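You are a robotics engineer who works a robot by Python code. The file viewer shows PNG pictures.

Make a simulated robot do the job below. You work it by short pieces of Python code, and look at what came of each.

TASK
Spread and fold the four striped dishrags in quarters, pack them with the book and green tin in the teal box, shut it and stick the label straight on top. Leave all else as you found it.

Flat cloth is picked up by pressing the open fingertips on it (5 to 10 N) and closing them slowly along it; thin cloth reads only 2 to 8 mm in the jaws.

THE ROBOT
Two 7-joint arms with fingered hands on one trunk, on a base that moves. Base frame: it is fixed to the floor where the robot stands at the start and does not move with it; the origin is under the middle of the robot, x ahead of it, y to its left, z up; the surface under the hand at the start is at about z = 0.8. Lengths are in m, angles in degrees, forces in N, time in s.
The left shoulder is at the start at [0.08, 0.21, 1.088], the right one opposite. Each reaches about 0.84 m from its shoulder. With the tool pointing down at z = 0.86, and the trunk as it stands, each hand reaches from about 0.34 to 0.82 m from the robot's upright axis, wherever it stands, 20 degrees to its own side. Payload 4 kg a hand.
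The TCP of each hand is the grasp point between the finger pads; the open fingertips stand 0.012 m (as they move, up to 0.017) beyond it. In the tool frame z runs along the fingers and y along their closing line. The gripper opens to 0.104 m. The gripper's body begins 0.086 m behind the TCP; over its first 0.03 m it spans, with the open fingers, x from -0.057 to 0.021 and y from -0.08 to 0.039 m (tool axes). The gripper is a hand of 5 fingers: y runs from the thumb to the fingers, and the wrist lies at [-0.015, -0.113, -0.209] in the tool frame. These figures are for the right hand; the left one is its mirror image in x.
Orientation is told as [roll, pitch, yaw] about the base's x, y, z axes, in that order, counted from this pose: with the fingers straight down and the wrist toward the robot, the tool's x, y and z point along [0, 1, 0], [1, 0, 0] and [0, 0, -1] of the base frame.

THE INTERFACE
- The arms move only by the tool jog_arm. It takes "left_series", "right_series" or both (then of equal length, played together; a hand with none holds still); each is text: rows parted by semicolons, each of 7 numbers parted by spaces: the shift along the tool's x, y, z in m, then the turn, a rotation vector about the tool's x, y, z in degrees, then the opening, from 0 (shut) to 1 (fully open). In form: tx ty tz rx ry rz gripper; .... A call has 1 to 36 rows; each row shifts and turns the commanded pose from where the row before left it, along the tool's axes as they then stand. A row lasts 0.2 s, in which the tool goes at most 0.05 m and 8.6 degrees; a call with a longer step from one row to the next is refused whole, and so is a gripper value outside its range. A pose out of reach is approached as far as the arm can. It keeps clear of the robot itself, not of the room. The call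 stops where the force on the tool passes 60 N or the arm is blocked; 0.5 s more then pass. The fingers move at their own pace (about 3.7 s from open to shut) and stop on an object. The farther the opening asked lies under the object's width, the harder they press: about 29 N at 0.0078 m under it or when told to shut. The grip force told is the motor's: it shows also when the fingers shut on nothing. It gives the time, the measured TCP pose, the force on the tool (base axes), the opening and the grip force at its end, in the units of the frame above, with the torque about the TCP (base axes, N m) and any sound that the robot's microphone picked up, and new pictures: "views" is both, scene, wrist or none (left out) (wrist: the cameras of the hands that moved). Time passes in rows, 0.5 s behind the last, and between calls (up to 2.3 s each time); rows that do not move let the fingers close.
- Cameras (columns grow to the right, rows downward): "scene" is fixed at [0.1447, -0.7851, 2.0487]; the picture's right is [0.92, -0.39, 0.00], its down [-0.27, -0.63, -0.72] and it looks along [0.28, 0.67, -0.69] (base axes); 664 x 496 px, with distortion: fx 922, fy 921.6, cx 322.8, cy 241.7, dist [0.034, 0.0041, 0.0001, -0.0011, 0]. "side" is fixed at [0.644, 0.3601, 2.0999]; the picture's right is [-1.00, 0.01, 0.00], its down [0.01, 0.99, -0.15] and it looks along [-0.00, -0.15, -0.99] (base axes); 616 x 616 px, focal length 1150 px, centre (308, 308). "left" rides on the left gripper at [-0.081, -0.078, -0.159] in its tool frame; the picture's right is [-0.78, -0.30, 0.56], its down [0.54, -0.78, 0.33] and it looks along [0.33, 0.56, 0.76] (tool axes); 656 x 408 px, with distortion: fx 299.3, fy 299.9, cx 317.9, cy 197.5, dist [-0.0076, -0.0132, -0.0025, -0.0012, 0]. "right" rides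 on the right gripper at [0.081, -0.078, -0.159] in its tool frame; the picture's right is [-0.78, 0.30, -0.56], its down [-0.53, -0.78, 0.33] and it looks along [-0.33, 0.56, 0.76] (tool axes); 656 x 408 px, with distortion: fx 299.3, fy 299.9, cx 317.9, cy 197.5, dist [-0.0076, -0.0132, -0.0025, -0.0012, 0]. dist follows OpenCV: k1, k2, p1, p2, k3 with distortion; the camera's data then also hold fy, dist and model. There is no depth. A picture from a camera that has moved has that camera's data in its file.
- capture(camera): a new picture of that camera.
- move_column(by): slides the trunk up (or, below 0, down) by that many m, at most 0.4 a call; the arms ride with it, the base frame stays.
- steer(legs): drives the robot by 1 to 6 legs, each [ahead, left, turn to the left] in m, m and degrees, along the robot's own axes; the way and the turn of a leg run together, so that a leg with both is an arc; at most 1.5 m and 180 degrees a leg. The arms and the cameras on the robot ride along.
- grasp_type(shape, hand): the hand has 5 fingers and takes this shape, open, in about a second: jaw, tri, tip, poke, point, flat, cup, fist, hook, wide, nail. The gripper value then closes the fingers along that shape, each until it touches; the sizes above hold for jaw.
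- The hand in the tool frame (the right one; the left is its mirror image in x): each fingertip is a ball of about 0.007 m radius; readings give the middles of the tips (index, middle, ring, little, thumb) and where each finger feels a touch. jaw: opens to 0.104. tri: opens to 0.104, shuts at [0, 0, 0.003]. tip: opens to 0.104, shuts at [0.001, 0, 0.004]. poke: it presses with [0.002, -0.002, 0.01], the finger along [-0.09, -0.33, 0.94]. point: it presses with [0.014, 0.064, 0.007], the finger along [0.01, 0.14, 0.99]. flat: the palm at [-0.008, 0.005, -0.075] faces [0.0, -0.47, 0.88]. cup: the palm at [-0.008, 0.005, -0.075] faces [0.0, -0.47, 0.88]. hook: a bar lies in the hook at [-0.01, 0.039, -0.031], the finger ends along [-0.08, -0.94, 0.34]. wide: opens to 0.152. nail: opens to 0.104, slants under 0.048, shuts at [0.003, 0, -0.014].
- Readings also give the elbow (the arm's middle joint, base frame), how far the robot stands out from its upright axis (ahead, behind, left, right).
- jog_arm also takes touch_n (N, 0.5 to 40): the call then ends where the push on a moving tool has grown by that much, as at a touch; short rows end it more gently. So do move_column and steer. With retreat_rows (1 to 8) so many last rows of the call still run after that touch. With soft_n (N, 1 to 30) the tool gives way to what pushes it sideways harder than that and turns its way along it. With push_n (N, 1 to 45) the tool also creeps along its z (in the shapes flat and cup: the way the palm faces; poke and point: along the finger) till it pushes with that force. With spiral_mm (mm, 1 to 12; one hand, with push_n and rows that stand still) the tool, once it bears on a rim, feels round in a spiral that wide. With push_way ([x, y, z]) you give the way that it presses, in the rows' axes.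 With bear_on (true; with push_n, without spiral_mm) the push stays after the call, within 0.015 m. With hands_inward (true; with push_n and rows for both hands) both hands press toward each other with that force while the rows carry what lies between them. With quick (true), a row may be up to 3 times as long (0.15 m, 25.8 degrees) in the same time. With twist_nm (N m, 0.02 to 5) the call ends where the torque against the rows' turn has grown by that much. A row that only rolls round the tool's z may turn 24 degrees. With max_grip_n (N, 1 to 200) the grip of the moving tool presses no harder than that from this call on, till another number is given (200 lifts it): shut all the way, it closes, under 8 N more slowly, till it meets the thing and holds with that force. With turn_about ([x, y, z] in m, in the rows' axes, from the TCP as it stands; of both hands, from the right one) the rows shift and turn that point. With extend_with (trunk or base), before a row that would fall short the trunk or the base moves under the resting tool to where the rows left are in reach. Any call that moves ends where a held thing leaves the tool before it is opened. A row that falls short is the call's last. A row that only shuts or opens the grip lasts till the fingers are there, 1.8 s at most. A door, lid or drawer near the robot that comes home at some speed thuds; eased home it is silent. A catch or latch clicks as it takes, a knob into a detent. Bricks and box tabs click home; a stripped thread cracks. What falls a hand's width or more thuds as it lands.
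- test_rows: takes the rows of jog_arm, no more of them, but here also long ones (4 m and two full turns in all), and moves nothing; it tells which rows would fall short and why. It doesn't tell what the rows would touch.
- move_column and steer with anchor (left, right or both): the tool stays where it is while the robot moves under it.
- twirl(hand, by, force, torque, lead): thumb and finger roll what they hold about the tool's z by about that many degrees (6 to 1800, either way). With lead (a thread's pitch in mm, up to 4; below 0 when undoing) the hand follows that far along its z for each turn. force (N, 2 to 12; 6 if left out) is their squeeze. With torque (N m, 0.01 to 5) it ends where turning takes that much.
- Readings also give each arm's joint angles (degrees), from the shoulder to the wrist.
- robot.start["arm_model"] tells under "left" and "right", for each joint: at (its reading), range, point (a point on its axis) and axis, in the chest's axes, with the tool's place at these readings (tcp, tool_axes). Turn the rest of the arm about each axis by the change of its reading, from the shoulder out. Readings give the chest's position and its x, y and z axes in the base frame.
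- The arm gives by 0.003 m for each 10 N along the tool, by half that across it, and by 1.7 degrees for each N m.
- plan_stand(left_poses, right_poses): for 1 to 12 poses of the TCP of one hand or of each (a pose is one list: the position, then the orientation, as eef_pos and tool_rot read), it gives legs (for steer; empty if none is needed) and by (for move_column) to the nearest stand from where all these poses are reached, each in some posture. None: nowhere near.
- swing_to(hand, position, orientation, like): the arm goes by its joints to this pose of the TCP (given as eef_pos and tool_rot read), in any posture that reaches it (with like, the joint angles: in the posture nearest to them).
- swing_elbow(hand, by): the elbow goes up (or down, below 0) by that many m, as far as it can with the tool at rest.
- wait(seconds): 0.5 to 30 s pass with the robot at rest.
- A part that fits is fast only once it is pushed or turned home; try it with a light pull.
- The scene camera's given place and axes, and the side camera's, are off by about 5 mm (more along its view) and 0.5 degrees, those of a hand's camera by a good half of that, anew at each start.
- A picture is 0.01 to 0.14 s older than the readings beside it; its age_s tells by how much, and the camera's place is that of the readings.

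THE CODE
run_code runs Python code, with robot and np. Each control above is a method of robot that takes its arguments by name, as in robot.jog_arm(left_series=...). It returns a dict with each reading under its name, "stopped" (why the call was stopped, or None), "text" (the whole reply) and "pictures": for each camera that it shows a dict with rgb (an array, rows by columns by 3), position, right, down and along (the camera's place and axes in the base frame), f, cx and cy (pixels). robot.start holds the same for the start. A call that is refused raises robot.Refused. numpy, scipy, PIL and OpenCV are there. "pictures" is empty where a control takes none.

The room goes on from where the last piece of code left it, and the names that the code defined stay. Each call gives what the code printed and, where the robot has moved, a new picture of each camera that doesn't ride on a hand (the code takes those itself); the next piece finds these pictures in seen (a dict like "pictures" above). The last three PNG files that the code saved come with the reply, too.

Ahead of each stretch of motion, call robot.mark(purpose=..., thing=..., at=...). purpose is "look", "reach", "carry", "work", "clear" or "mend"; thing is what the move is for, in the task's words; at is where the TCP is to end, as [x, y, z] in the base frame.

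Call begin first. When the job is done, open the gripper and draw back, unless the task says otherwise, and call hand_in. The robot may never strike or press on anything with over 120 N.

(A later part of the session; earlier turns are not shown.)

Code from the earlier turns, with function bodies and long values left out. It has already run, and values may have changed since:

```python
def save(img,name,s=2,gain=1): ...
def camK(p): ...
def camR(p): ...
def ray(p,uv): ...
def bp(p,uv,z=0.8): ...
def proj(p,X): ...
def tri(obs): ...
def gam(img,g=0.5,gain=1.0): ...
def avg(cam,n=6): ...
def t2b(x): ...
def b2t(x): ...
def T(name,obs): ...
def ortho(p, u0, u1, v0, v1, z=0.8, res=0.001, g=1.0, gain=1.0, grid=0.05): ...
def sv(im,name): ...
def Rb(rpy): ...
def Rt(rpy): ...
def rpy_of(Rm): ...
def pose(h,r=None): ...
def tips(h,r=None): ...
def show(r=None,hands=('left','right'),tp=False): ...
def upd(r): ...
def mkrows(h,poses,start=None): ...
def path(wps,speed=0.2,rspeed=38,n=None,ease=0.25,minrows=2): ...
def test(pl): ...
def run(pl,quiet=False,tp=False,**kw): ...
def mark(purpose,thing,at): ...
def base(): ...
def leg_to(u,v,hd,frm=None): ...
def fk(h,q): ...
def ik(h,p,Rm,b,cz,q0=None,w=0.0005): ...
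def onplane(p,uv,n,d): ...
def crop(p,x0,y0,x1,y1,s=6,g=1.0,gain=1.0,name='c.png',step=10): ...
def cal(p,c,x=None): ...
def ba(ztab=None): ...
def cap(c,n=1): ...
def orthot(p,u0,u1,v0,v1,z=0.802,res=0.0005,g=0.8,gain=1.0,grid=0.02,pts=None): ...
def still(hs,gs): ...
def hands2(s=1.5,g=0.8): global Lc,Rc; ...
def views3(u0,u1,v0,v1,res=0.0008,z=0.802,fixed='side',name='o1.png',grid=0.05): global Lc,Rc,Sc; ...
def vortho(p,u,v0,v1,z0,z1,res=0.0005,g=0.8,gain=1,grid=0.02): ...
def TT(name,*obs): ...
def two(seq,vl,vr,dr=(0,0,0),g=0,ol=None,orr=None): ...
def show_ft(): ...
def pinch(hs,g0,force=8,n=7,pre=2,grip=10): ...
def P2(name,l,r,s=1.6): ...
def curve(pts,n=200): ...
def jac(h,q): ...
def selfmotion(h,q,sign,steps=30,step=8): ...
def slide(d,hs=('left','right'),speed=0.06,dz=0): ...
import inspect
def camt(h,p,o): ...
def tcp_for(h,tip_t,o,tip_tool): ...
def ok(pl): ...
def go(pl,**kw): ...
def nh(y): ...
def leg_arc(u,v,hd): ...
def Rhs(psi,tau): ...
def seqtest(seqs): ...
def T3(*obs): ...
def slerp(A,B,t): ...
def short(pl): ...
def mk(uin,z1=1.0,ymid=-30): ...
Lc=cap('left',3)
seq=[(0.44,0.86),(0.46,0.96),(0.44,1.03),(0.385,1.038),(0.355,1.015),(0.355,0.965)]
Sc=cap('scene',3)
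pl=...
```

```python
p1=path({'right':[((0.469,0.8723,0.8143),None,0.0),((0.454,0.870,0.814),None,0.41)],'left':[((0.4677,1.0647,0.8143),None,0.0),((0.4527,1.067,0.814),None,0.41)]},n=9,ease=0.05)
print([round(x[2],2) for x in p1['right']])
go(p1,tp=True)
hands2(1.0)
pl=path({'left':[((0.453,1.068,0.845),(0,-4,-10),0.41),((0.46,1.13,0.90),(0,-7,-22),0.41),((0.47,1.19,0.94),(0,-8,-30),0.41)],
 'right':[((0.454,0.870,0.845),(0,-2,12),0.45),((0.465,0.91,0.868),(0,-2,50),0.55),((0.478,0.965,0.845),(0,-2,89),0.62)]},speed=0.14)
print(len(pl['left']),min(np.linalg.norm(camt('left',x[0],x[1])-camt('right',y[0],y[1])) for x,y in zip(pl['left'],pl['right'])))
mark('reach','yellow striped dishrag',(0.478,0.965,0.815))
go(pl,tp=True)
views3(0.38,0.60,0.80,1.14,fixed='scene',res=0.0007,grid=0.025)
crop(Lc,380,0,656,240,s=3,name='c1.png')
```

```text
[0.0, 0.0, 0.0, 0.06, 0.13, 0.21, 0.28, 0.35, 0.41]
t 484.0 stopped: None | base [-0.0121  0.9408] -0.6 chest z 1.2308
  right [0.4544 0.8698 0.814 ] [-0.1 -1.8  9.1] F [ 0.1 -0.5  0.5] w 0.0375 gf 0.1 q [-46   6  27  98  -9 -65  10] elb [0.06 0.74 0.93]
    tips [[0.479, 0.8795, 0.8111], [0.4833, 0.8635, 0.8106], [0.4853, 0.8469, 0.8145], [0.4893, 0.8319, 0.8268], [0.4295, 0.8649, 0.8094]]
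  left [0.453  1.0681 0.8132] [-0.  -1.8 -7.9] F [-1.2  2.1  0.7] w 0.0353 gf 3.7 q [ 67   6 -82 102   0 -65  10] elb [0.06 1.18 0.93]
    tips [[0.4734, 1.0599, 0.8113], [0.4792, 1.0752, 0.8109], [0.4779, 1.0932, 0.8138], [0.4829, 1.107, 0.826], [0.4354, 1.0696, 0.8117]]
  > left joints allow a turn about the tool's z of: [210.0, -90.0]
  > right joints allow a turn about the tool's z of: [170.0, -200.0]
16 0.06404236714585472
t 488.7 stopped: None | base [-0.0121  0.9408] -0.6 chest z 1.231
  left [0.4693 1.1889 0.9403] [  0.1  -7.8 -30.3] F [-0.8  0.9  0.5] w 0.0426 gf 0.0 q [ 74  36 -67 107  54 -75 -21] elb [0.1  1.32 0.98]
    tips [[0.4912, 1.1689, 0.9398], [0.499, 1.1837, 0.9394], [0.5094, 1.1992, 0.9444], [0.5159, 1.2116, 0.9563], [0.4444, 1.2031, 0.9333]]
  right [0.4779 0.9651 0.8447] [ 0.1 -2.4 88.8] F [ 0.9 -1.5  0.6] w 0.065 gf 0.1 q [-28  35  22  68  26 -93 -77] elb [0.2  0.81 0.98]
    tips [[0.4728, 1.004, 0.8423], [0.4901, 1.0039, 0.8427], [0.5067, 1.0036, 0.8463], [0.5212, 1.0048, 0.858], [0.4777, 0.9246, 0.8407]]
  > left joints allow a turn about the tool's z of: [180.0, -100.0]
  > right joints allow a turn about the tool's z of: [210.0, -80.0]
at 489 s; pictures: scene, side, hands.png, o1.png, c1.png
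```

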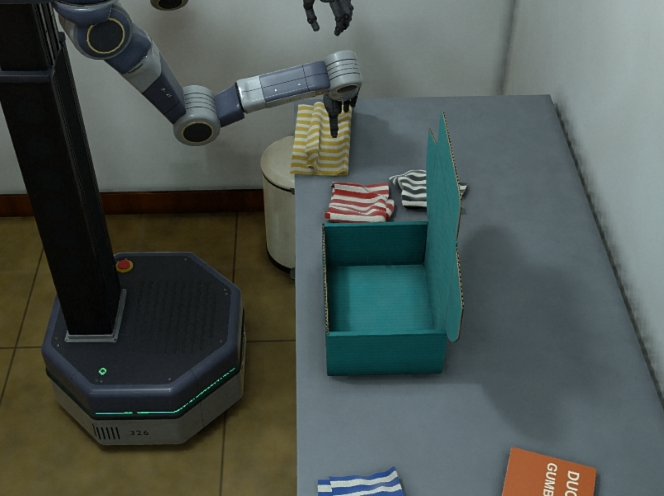

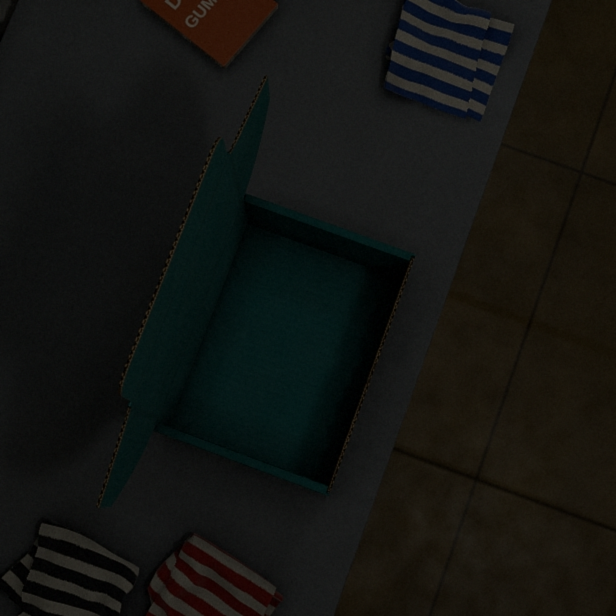

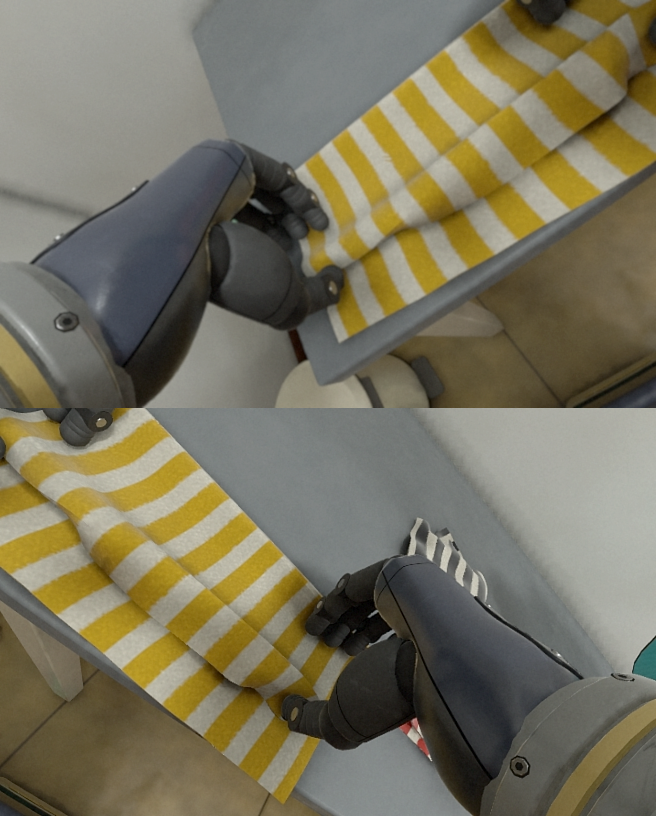

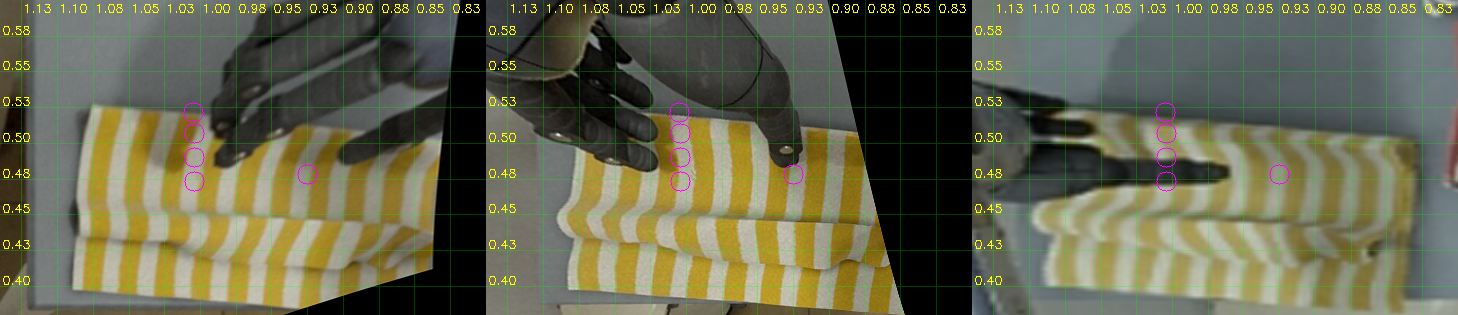

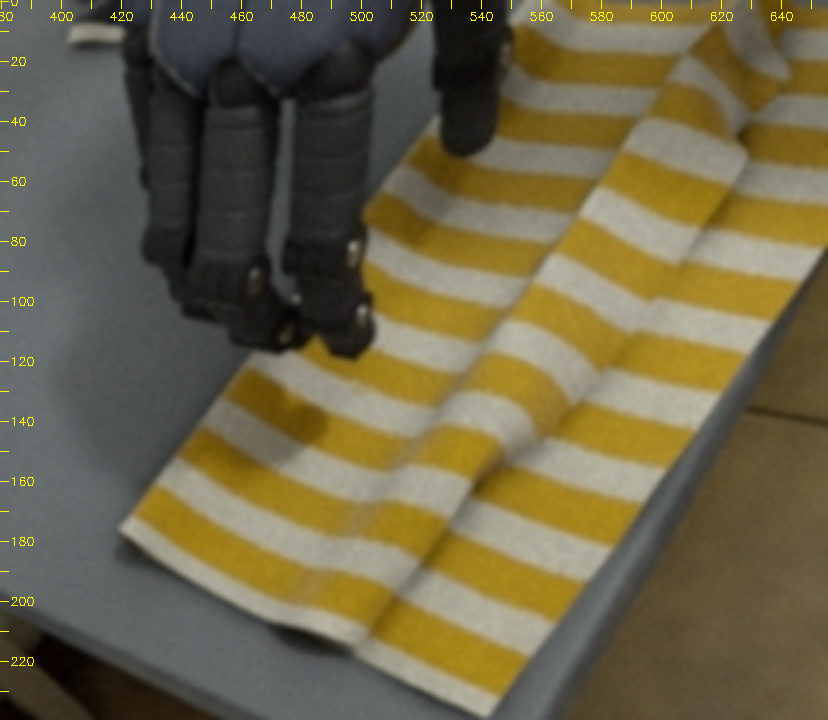

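```python
pl=path({'right':[((0.462,0.964,0.828),(0,-2,85),0.62),((0.461,0.964,0.815),(0,-2,85),0.62)]},speed=0.05)
go(pl,tp=True)
mark('work','yellow striped dishrag',(0.461,0.964,0.95))
pinch(('right',),0.62,force=9,n=9,grip=10)
hands2(1.0)
pl=path({'right':[((0.47,0.966,0.875),(0,-2,86),0)]},speed=0.06)
go(pl,tp=True)
Lc=cap('left',3); Rc=cap('right',3)
crop(Lc,430,0,656,220,s=4,g=0.8,name='c1.png')
crop(Rc,100,130,360,408,s=3,g=0.8,name='c3.png')
```

```text
t 490.0 stopped: None | base [-0.0121  0.9408] -0.6 chest z 1.231
  right [0.4614 0.9639 0.8146] [-0.2 -1.8 84.8] F [-1.1 -0.7  1.6] w 0.065 gf 0.0 q [-30  29  22  71  27 -87 -74] elb [0.17 0.8  0.96]
    tips [[0.459, 1.003, 0.8118], [0.4763, 1.0017, 0.8123], [0.4928, 1.0003, 0.8159], [0.5073, 1.0006, 0.8277], [0.4584, 0.9235, 0.811]]
  > right joints allow a turn about the tool's z of: [220.0, -90.0]
t 494.1 stopped: None | base [-0.0121  0.9408] -0.6 chest z 1.231
  right [0.4628 0.9662 0.8109] [-0.5 -2.4 84.8] F [-1.1  2.7  9. ] w 0.0151 gf 10.1 q [-30  29  22  70  27 -86 -75] elb [0.17 0.8  0.96]
    tips [[0.4587, 0.9787, 0.8094], [0.4749, 0.9779, 0.8085], [0.4918, 0.9743, 0.8119], [0.5062, 0.9748, 0.8243], [0.462, 0.9632, 0.8103]]
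  > left_mean force: [-0.34, 1.16, 0.42]
  > right_mean force: [-0.45, 0.52, 7.48]
  > right joints allow a turn about the tool's z of: [210.0, -80.0]
t 496.2 stopped: None | base [-0.0121  0.9408] -0.6 chest z 1.231
  right [0.4687 0.9644 0.8699] [ 0.2 -1.3 85.9] F [ 0.6 -1.2 -0.5] w 0.0053 gf 9.3 q [-29  34  20  74  26 -96 -70] elb [0.19 0.81 0.97]
    tips [[0.4635, 0.9746, 0.8655], [0.4805, 0.9725, 0.8672], [0.4971, 0.9686, 0.8701], [0.5123, 0.9682, 0.8823], [0.4675, 0.9602, 0.8686]]
  > right joints allow a turn about the tool's z of: [230.0, -110.0]
  off goal right [-0.0013 -0.0016 -0.0051]
at 496 s; pictures: scene, side, hands.png, c1.png, c3.png
```

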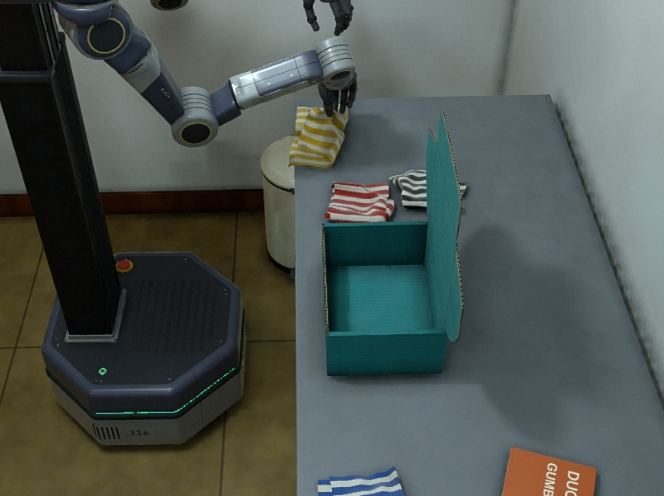

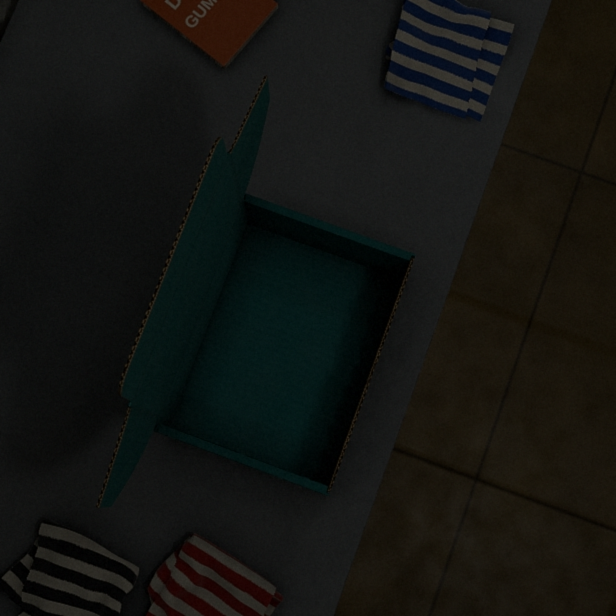

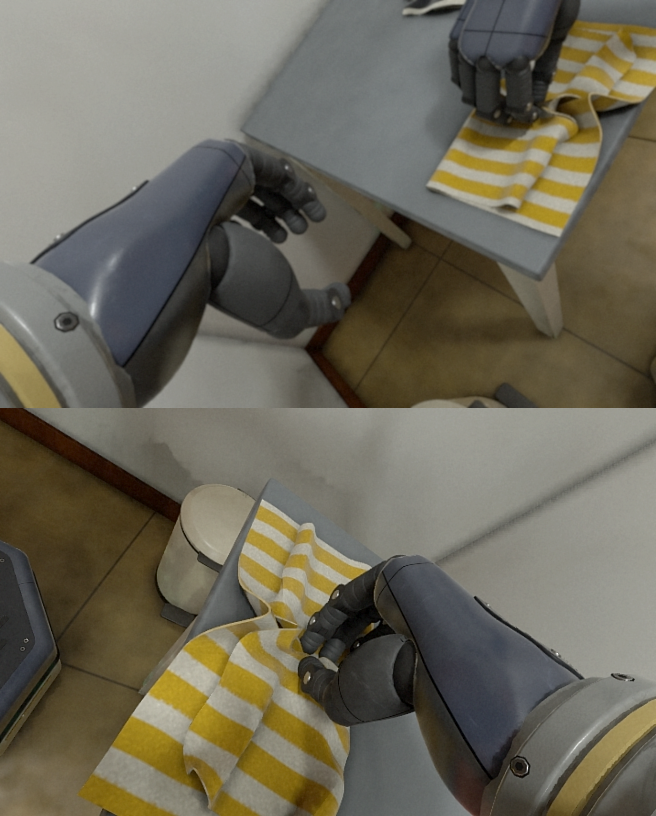

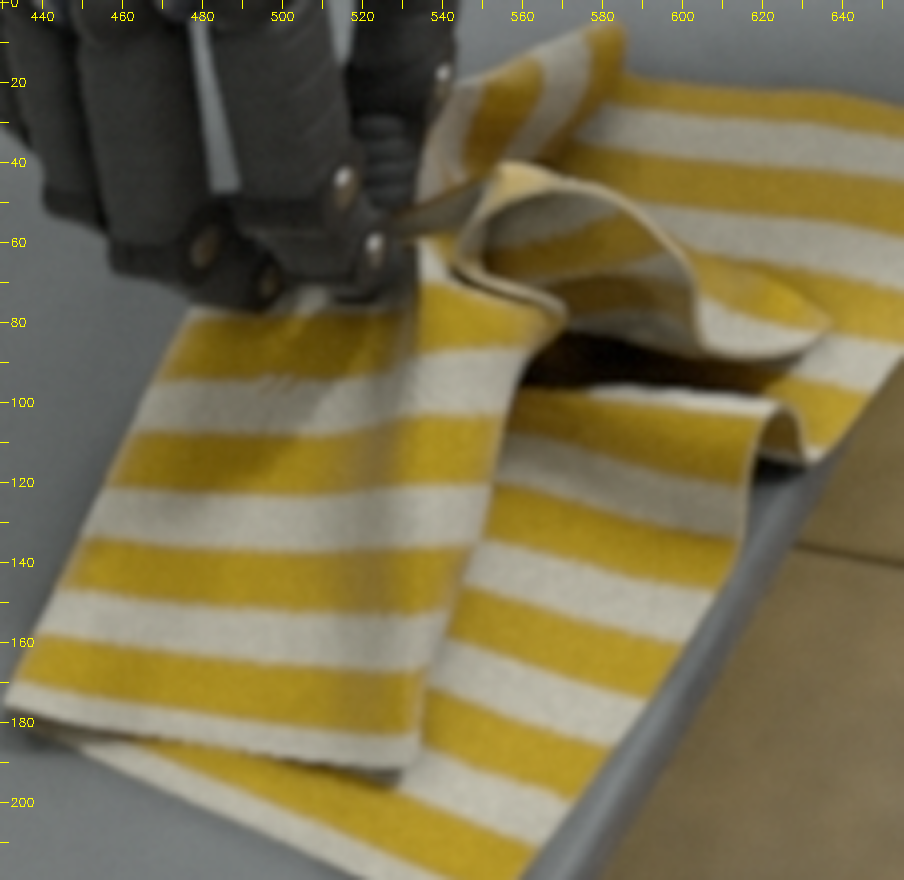

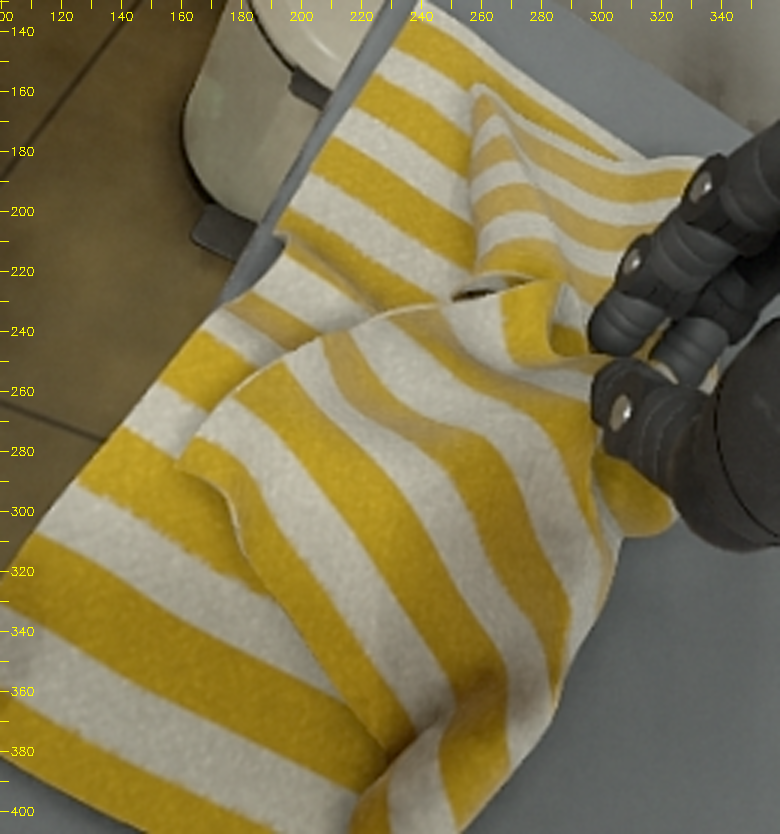

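```python
TT('hump top',(Lc,(622,100)),(Rc,(193,207)))
TT('hump R foot',(Lc,(632,115)),(Rc,(178,227)))
for uv in [(615,135),(632,115)]: print(uv,np.round(b2t(bp(Lc,uv,0.802)),3))
views3(0.36,0.58,0.80,1.14,fixed='scene',res=0.0007,grid=0.025)
```

```text
hump top [0.3916 0.9728 0.8292] [[2.5, 0.2], [2.2, 0.7]]
hump R foot [0.3883 0.9651 0.8021] [[-1.6, -0.2], [-1.4, -0.5]]
(615, 135) [0.391 0.986 0.802]
(632, 115) [0.387 0.965 0.802]
at 496 s; pictures: o1.png
```

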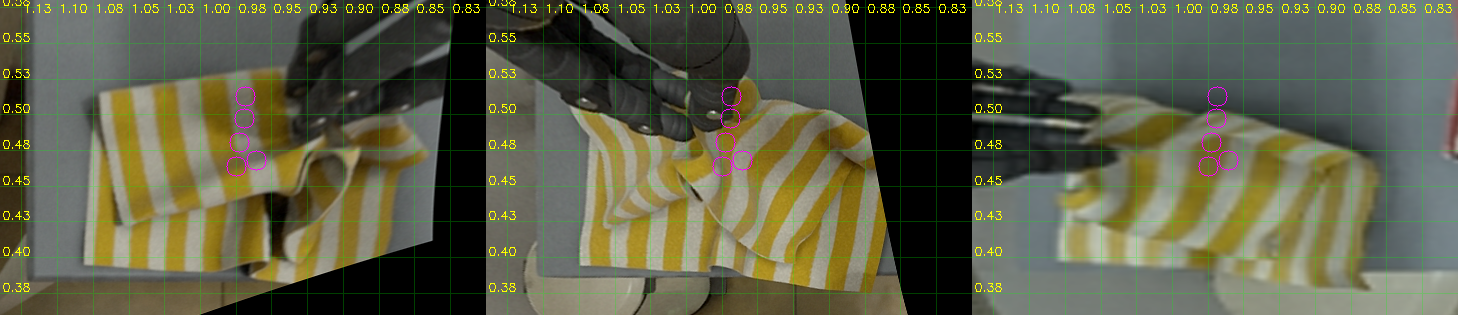

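```python
mark('mend','yellow striped dishrag',(0.462,0.974,0.815))
pl=path({'right':[((0.467,0.971,0.843),(0,-2,86),0),((0.466,0.974,0.834),(0,-2,86),0.42),((0.462,0.974,0.815),(0,-2,86),0.42)]},n=16,ease=0.05)
# hold the middle part slow enough for the fingers
P=[];p0,R0=pose('right');R1=Rt((0,-2,86))
for k,(z,g,t) in enumerate([(0.862,0,.3),(0.852,0,.6),(0.844,0,.9),(0.841,0.08,1),(0.839,0.16,1),(0.837,0.25,1),(0.835,0.33,1),(0.833,0.42,1),(0.831,0.42,1),(0.826,0.42,1),(0.82,0.42,1),(0.816,0.42,1),(0.815,0.42,1)]):
    P.append((np.array([p0[0]+(0.462-p0[0])*min(1,(k+1)/9),p0[1]+(0.974-p0[1])*t,z]),slerp(R0,R1,t),g))
go({'right':P},tp=True)
Lc=cap('left',3); Rc=cap('right',3)
crop(Lc,420,0,656,240,s=4,g=0.8,name='c1.png')
crop(Rc,80,90,380,408,s=3,g=0.8,name='c3.png')
```

```text
Traceback (most recent call last):
  File "code167", line 7, in <module>
    go({'right':P},tp=True)
    ~~^^^^^^^^^^^^^^^^^^^^^
  File "code105", line 10, in go
    return run(pl,**kw)
  File "code4", line 77, in run
    r=upd(robot.jog_arm(**{h+'_series':mkrows(h,pl[h]) for h in pl},**kw))
          ~~~~~~~~~~~~~^^^^^^^^^^^^^^^^^^^^^^^^^^^^^^^^^^^^^^^^^^^^^^^^^^
Refused: row 1 steps farther than a row can; nothing moved
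at 496 s; pictures: scene, side
```

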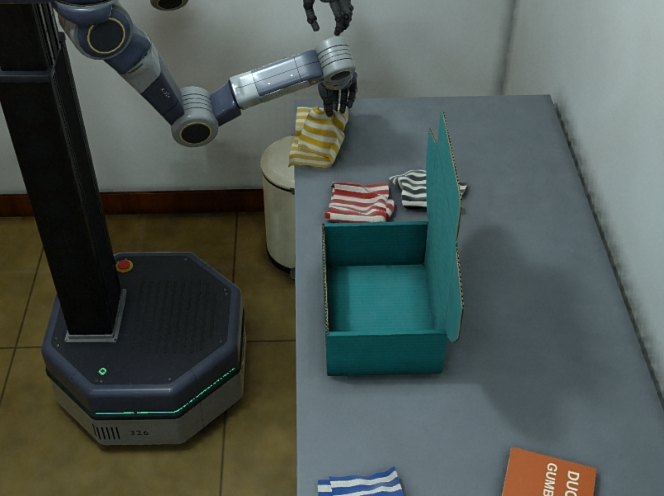

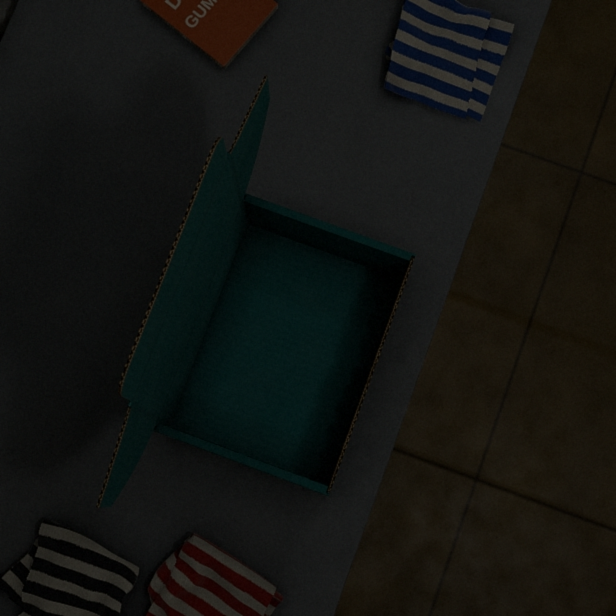

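```python
import types,dis
used={}
for k,f in list(globals().items()):
    if isinstance(f,types.FunctionType) and f.__globals__ is globals():
        def walk(co):
            for i in dis.get_instructions(co):
                if i.opname=='LOAD_GLOBAL' and i.argval in globals() and not callable(globals()[i.argval]) and not isinstance(globals()[i.argval],types.ModuleType): used.setdefault(i.argval,set()).add(k)
            for c_ in co.co_consts:
                if isinstance(c_,types.CodeType): walk(c_)
        walk(f.__code__)
print({k:sorted(v) for k,v in used.items()})
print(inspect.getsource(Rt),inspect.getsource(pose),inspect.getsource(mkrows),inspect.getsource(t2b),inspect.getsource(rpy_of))
```

```text
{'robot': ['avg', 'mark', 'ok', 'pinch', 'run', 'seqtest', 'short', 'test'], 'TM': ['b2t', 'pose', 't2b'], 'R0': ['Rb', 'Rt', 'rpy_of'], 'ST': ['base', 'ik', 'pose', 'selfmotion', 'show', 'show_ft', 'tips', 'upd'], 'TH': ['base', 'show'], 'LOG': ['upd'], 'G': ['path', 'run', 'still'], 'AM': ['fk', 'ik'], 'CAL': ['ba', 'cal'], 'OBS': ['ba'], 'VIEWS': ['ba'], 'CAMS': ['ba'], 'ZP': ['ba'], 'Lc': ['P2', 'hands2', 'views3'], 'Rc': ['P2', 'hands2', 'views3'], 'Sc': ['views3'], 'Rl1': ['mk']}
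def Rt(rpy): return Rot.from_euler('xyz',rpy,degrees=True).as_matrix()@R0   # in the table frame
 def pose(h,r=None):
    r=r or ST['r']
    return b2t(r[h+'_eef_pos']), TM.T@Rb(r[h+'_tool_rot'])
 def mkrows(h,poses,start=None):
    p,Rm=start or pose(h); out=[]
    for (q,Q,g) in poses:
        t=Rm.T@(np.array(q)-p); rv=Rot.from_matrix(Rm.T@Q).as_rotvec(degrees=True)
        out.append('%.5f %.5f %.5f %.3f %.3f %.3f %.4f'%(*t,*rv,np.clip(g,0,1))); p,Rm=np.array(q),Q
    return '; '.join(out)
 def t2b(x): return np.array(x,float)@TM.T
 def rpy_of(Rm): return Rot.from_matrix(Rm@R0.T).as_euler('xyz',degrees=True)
at 496 s; pictures: none, as the robot has not moved
```

```python
R0=np.array([[0,1,0],[1,0,0],[0,0,-1.]]); R0.setflags(write=False)
pa,Ra=pose('right'); print(pa,rpy_of(Ra))
Rn=Rt((0,-2,86)); rows=[]
for k,(z,g,t) in enumerate([(0.862,0,.3),(0.852,0,.6),(0.844,0,.9),(0.841,0.08,1),(0.839,0.16,1),(0.837,0.25,1),(0.835,0.33,1),(0.833,0.42,1),(0.831,0.42,1),(0.826,0.42,1),(0.82,0.42,1),(0.816,0.42,1),(0.815,0.42,1)]):
    rows.append((np.array([pa[0]+(0.462-pa[0])*min(1,(k+1)/9),pa[1]+(0.974-pa[1])*t,z]),slerp(Ra,Rn,t),g))
go({'right':rows},tp=True)
Lc=cap('left',3); Rc=cap('right',3)
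crop(Lc,420,0,656,240,s=4,g=0.8,name='c1.png')
crop(Rc,80,90,380,408,s=3,g=0.8,name='c3.png')
```

```text
[0.4687 0.9644 0.8699] [ 0.2 -1.3 85.9]
t 499.2 stopped: None | base [-0.0121  0.9408] -0.6 chest z 1.231
  right [0.4623 0.9743 0.8144] [ 0.  -2.1 86.4] F [ 1.1 -0.8  0.3] w 0.0434 gf 0.0 q [-30  30  20  69  28 -87 -75] elb [0.18 0.8  0.96]
    tips [[0.4575, 1.0034, 0.812], [0.4747, 1.0027, 0.8115], [0.4912, 1.0014, 0.8156], [0.5063, 1.0012, 0.8274], [0.4606, 0.9447, 0.8101]]
  > right joints allow a turn about the tool's z of: [210.0, -80.0]
at 499 s; pictures: scene, side, c1.png, c3.png
```

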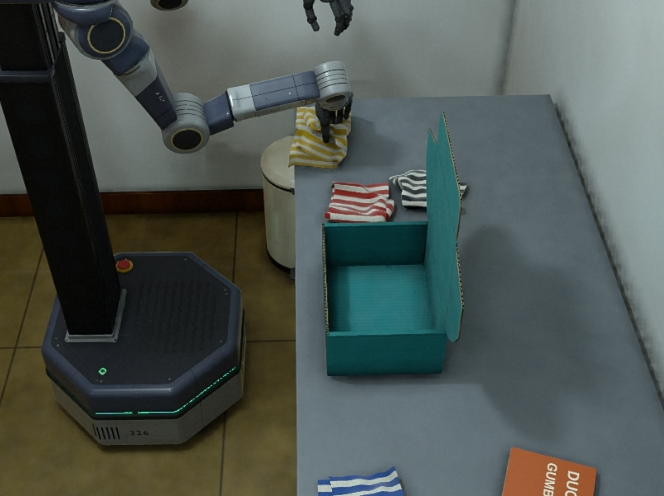

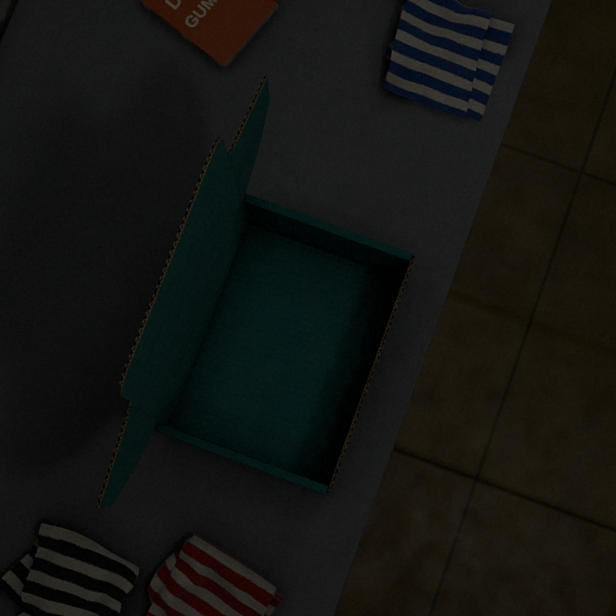

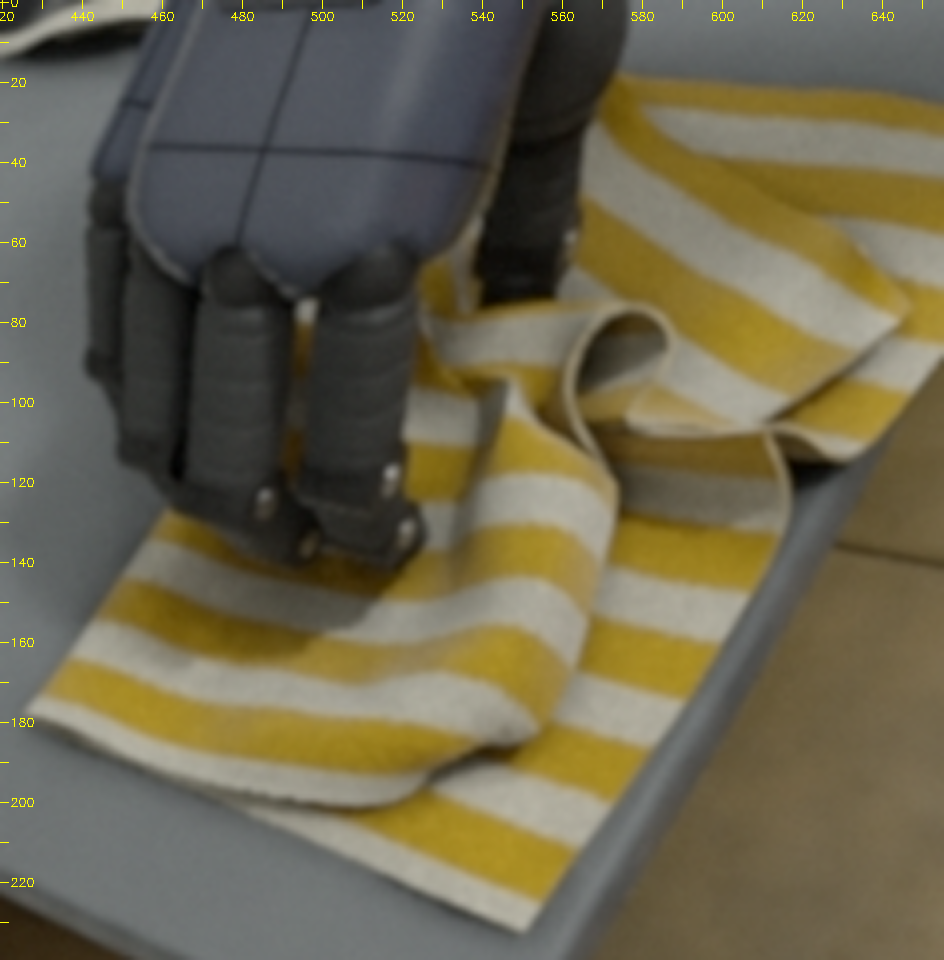

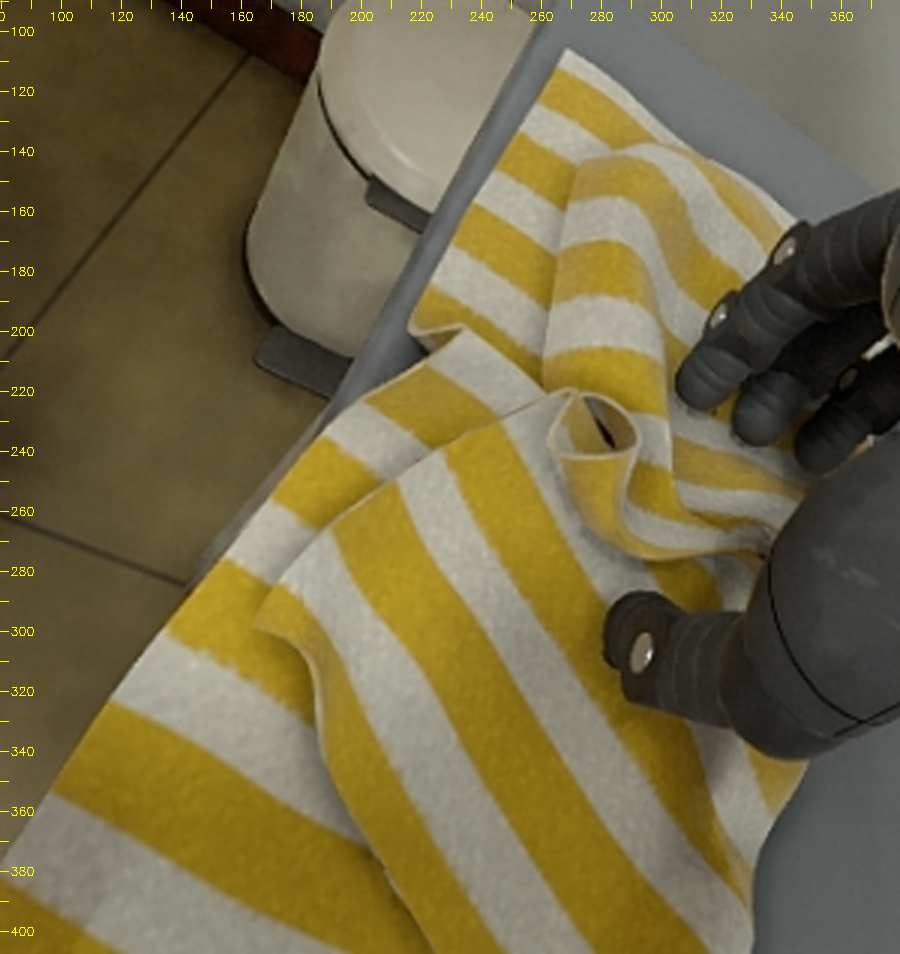

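```python
pa,Ra=pose('right'); rows=[(np.array([0.462,0.9743,0.8128]),Rt((0,-1.5,86)),0.42)]
for k in range(1,12):
    t=k/11; rows.append((np.array([0.462-0.002*t,0.9743-0.031*t,0.8128-0.0003*t]),Rt((0,-1.5,86)),0.42+0.58*t))
rows.append(rows[-1])
go({'right':rows},tp=True)
Lc=cap('left',3); Rc=cap('right',3)
crop(Lc,420,0,656,240,s=4,g=0.8,name='c1.png')
crop(Rc,60,70,380,408,s=2.8,g=0.8,name='c3.png')
views3(0.36,0.58,0.80,1.14,fixed='scene',res=0.0007,grid=0.025)
```

```text
t 502.1 stopped: None | base [-0.0121  0.9408] -0.6 chest z 1.231
  right [0.4601 0.9435 0.813 ] [ 0.  -1.6 85.8] F [-0.6  1.4  0.4] w 0.0983 gf 0.0 q [-27  28  21  71  28 -90 -77] elb [0.17 0.79 0.96]
    tips [[0.4584, 1.003, 0.8118], [0.4763, 1.0014, 0.8109], [0.4917, 0.9999, 0.8158], [0.5071, 0.997, 0.8334], [0.4555, 0.8839, 0.8106]]
  > right joints allow a turn about the tool's z of: [230.0, -110.0]
at 502 s; pictures: scene, side, c1.png, c3.png, o1.png
```

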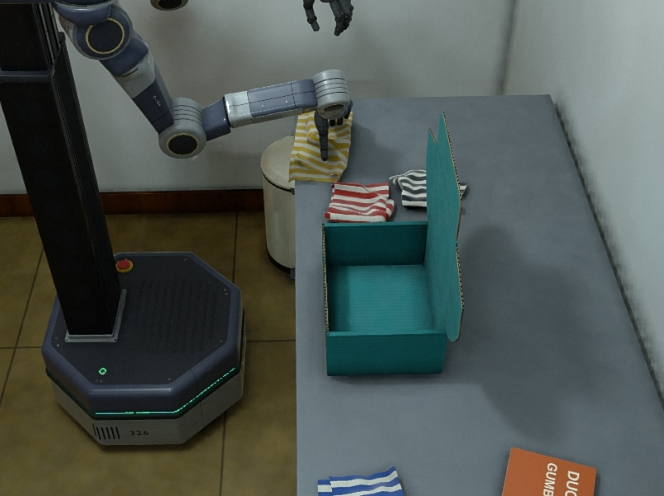

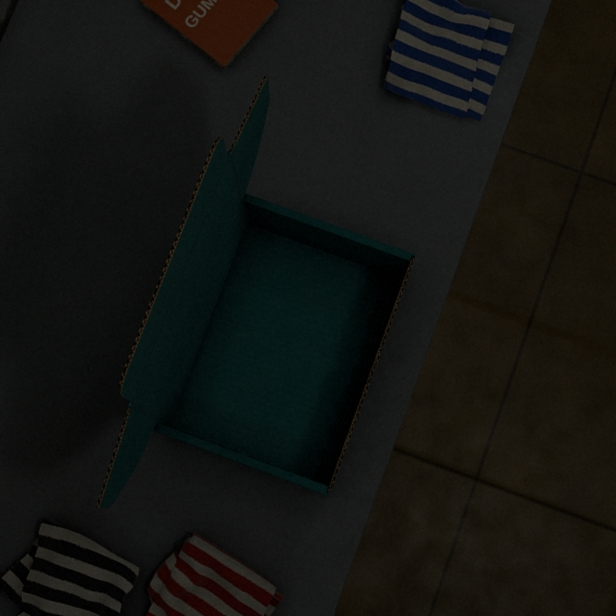

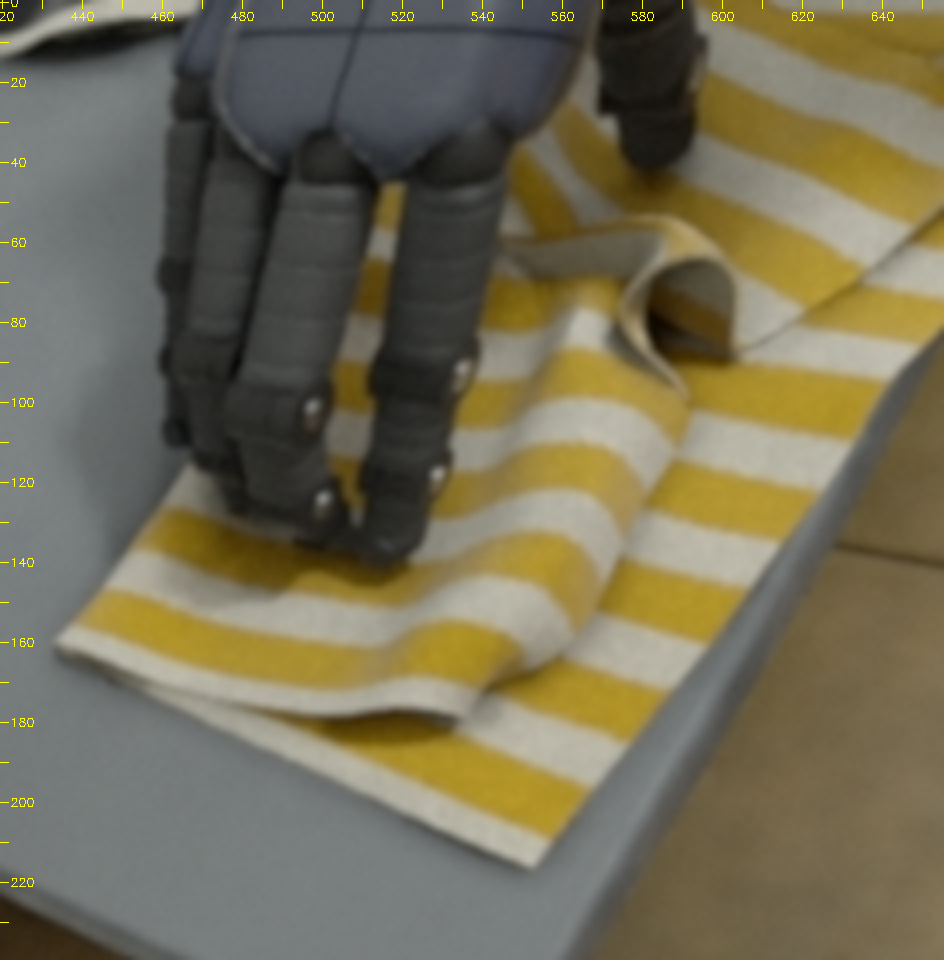

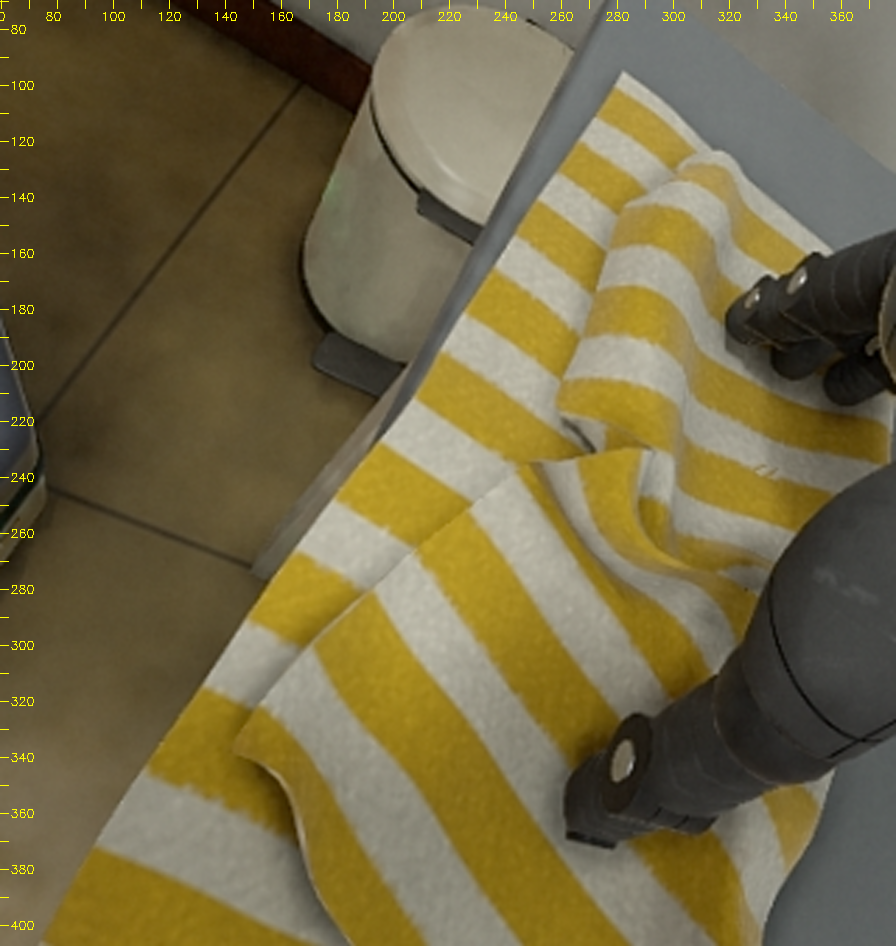

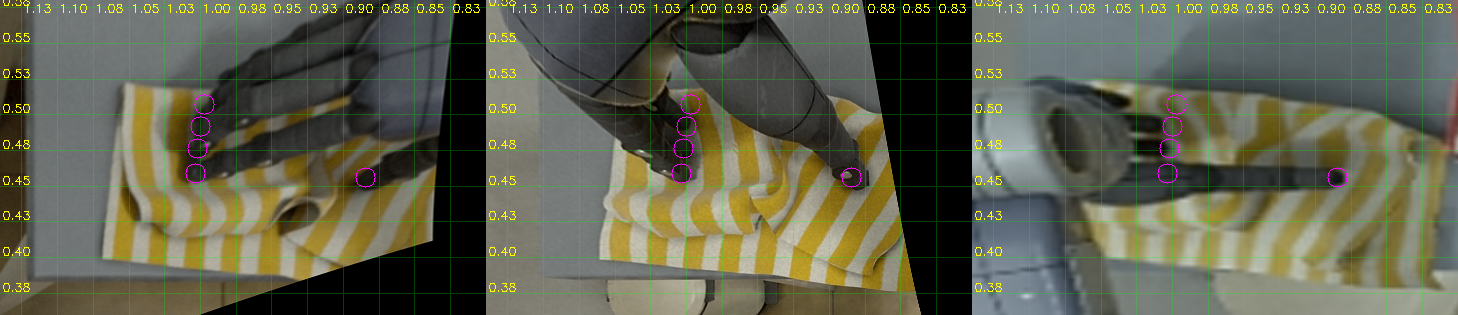

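```python
o=(0,-0.5,86)
pl=path({'right':[((0.455,0.942,0.838),o,0.9),((0.43,0.932,0.843),o,0.7),((0.414,0.926,0.835),o,0.6),((0.414,0.926,0.8145),o,0.6)]},speed=0.045)
print([round(x[2],2) for x in pl['right']])
go(pl,tp=True)
a=cap('right',2)
pa,Ra=pose('right'); rows=[(pa,Ra,0.6)]*2
for k in range(1,9):
    t=k/8; rows.append((pa+np.array([-0.002*t,-0.0215*t,0]),Ra,0.6+0.4*t))
rows.append(rows[-1])
run({'right':rows},tp=True,push_n=6)
Lc=cap('left',3); Rc=cap('right',3)
crop(Lc,420,0,656,240,s=4,g=0.8,name='c1.png')
crop(Rc,60,70,420,408,s=2.6,g=0.8,name='c3.png')
views3(0.36,0.58,0.78,1.12,fixed='scene',res=0.0007,grid=0.025)
```

```text
[0.99, 0.97, 0.95, 0.91, 0.87, 0.81, 0.75, 0.69, 0.65, 0.61, 0.6, 0.6, 0.6, 0.6]
t 505.4 stopped: None | base [-0.0121  0.9408] -0.6 chest z 1.231
  right [0.4135 0.9265 0.8151] [ 0.  -0.4 85.8] F [-0.1 -0.3 -0.5] w 0.0624 gf 0.1 q [-29  20  20  84  30 -93 -74] elb [0.13 0.77 0.94]
    tips [[0.4108, 0.964, 0.8111], [0.427, 0.9631, 0.8112], [0.4437, 0.9601, 0.8152], [0.4585, 0.9604, 0.8275], [0.4107, 0.8882, 0.8114]]
  > right joints allow a turn about the tool's z of: [250.0, -140.0]
t 508.2 stopped: None | base [-0.0121  0.9408] -0.6 chest z 1.231
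  right [0.4121 0.905  0.8107] [-0.2 -0.8 85.8] F [-0.8  0.5  5.6] w 0.0955 gf 0.0 q [-26  18  22  84  31 -94 -77] elb [0.13 0.77 0.94]
    tips [[0.4102, 0.9646, 0.8086], [0.4282, 0.968, 0.8086], [0.4444, 0.9636, 0.8121], [0.4577, 0.9559, 0.8298], [0.4071, 0.8436, 0.8089]]
  > right joints allow a turn about the tool's z of: [250.0, -140.0]
  off goal right [ 0.0006  0.     -0.0044]
at 511 s; pictures: scene, side, c1.png, c3.png, o1.png
```

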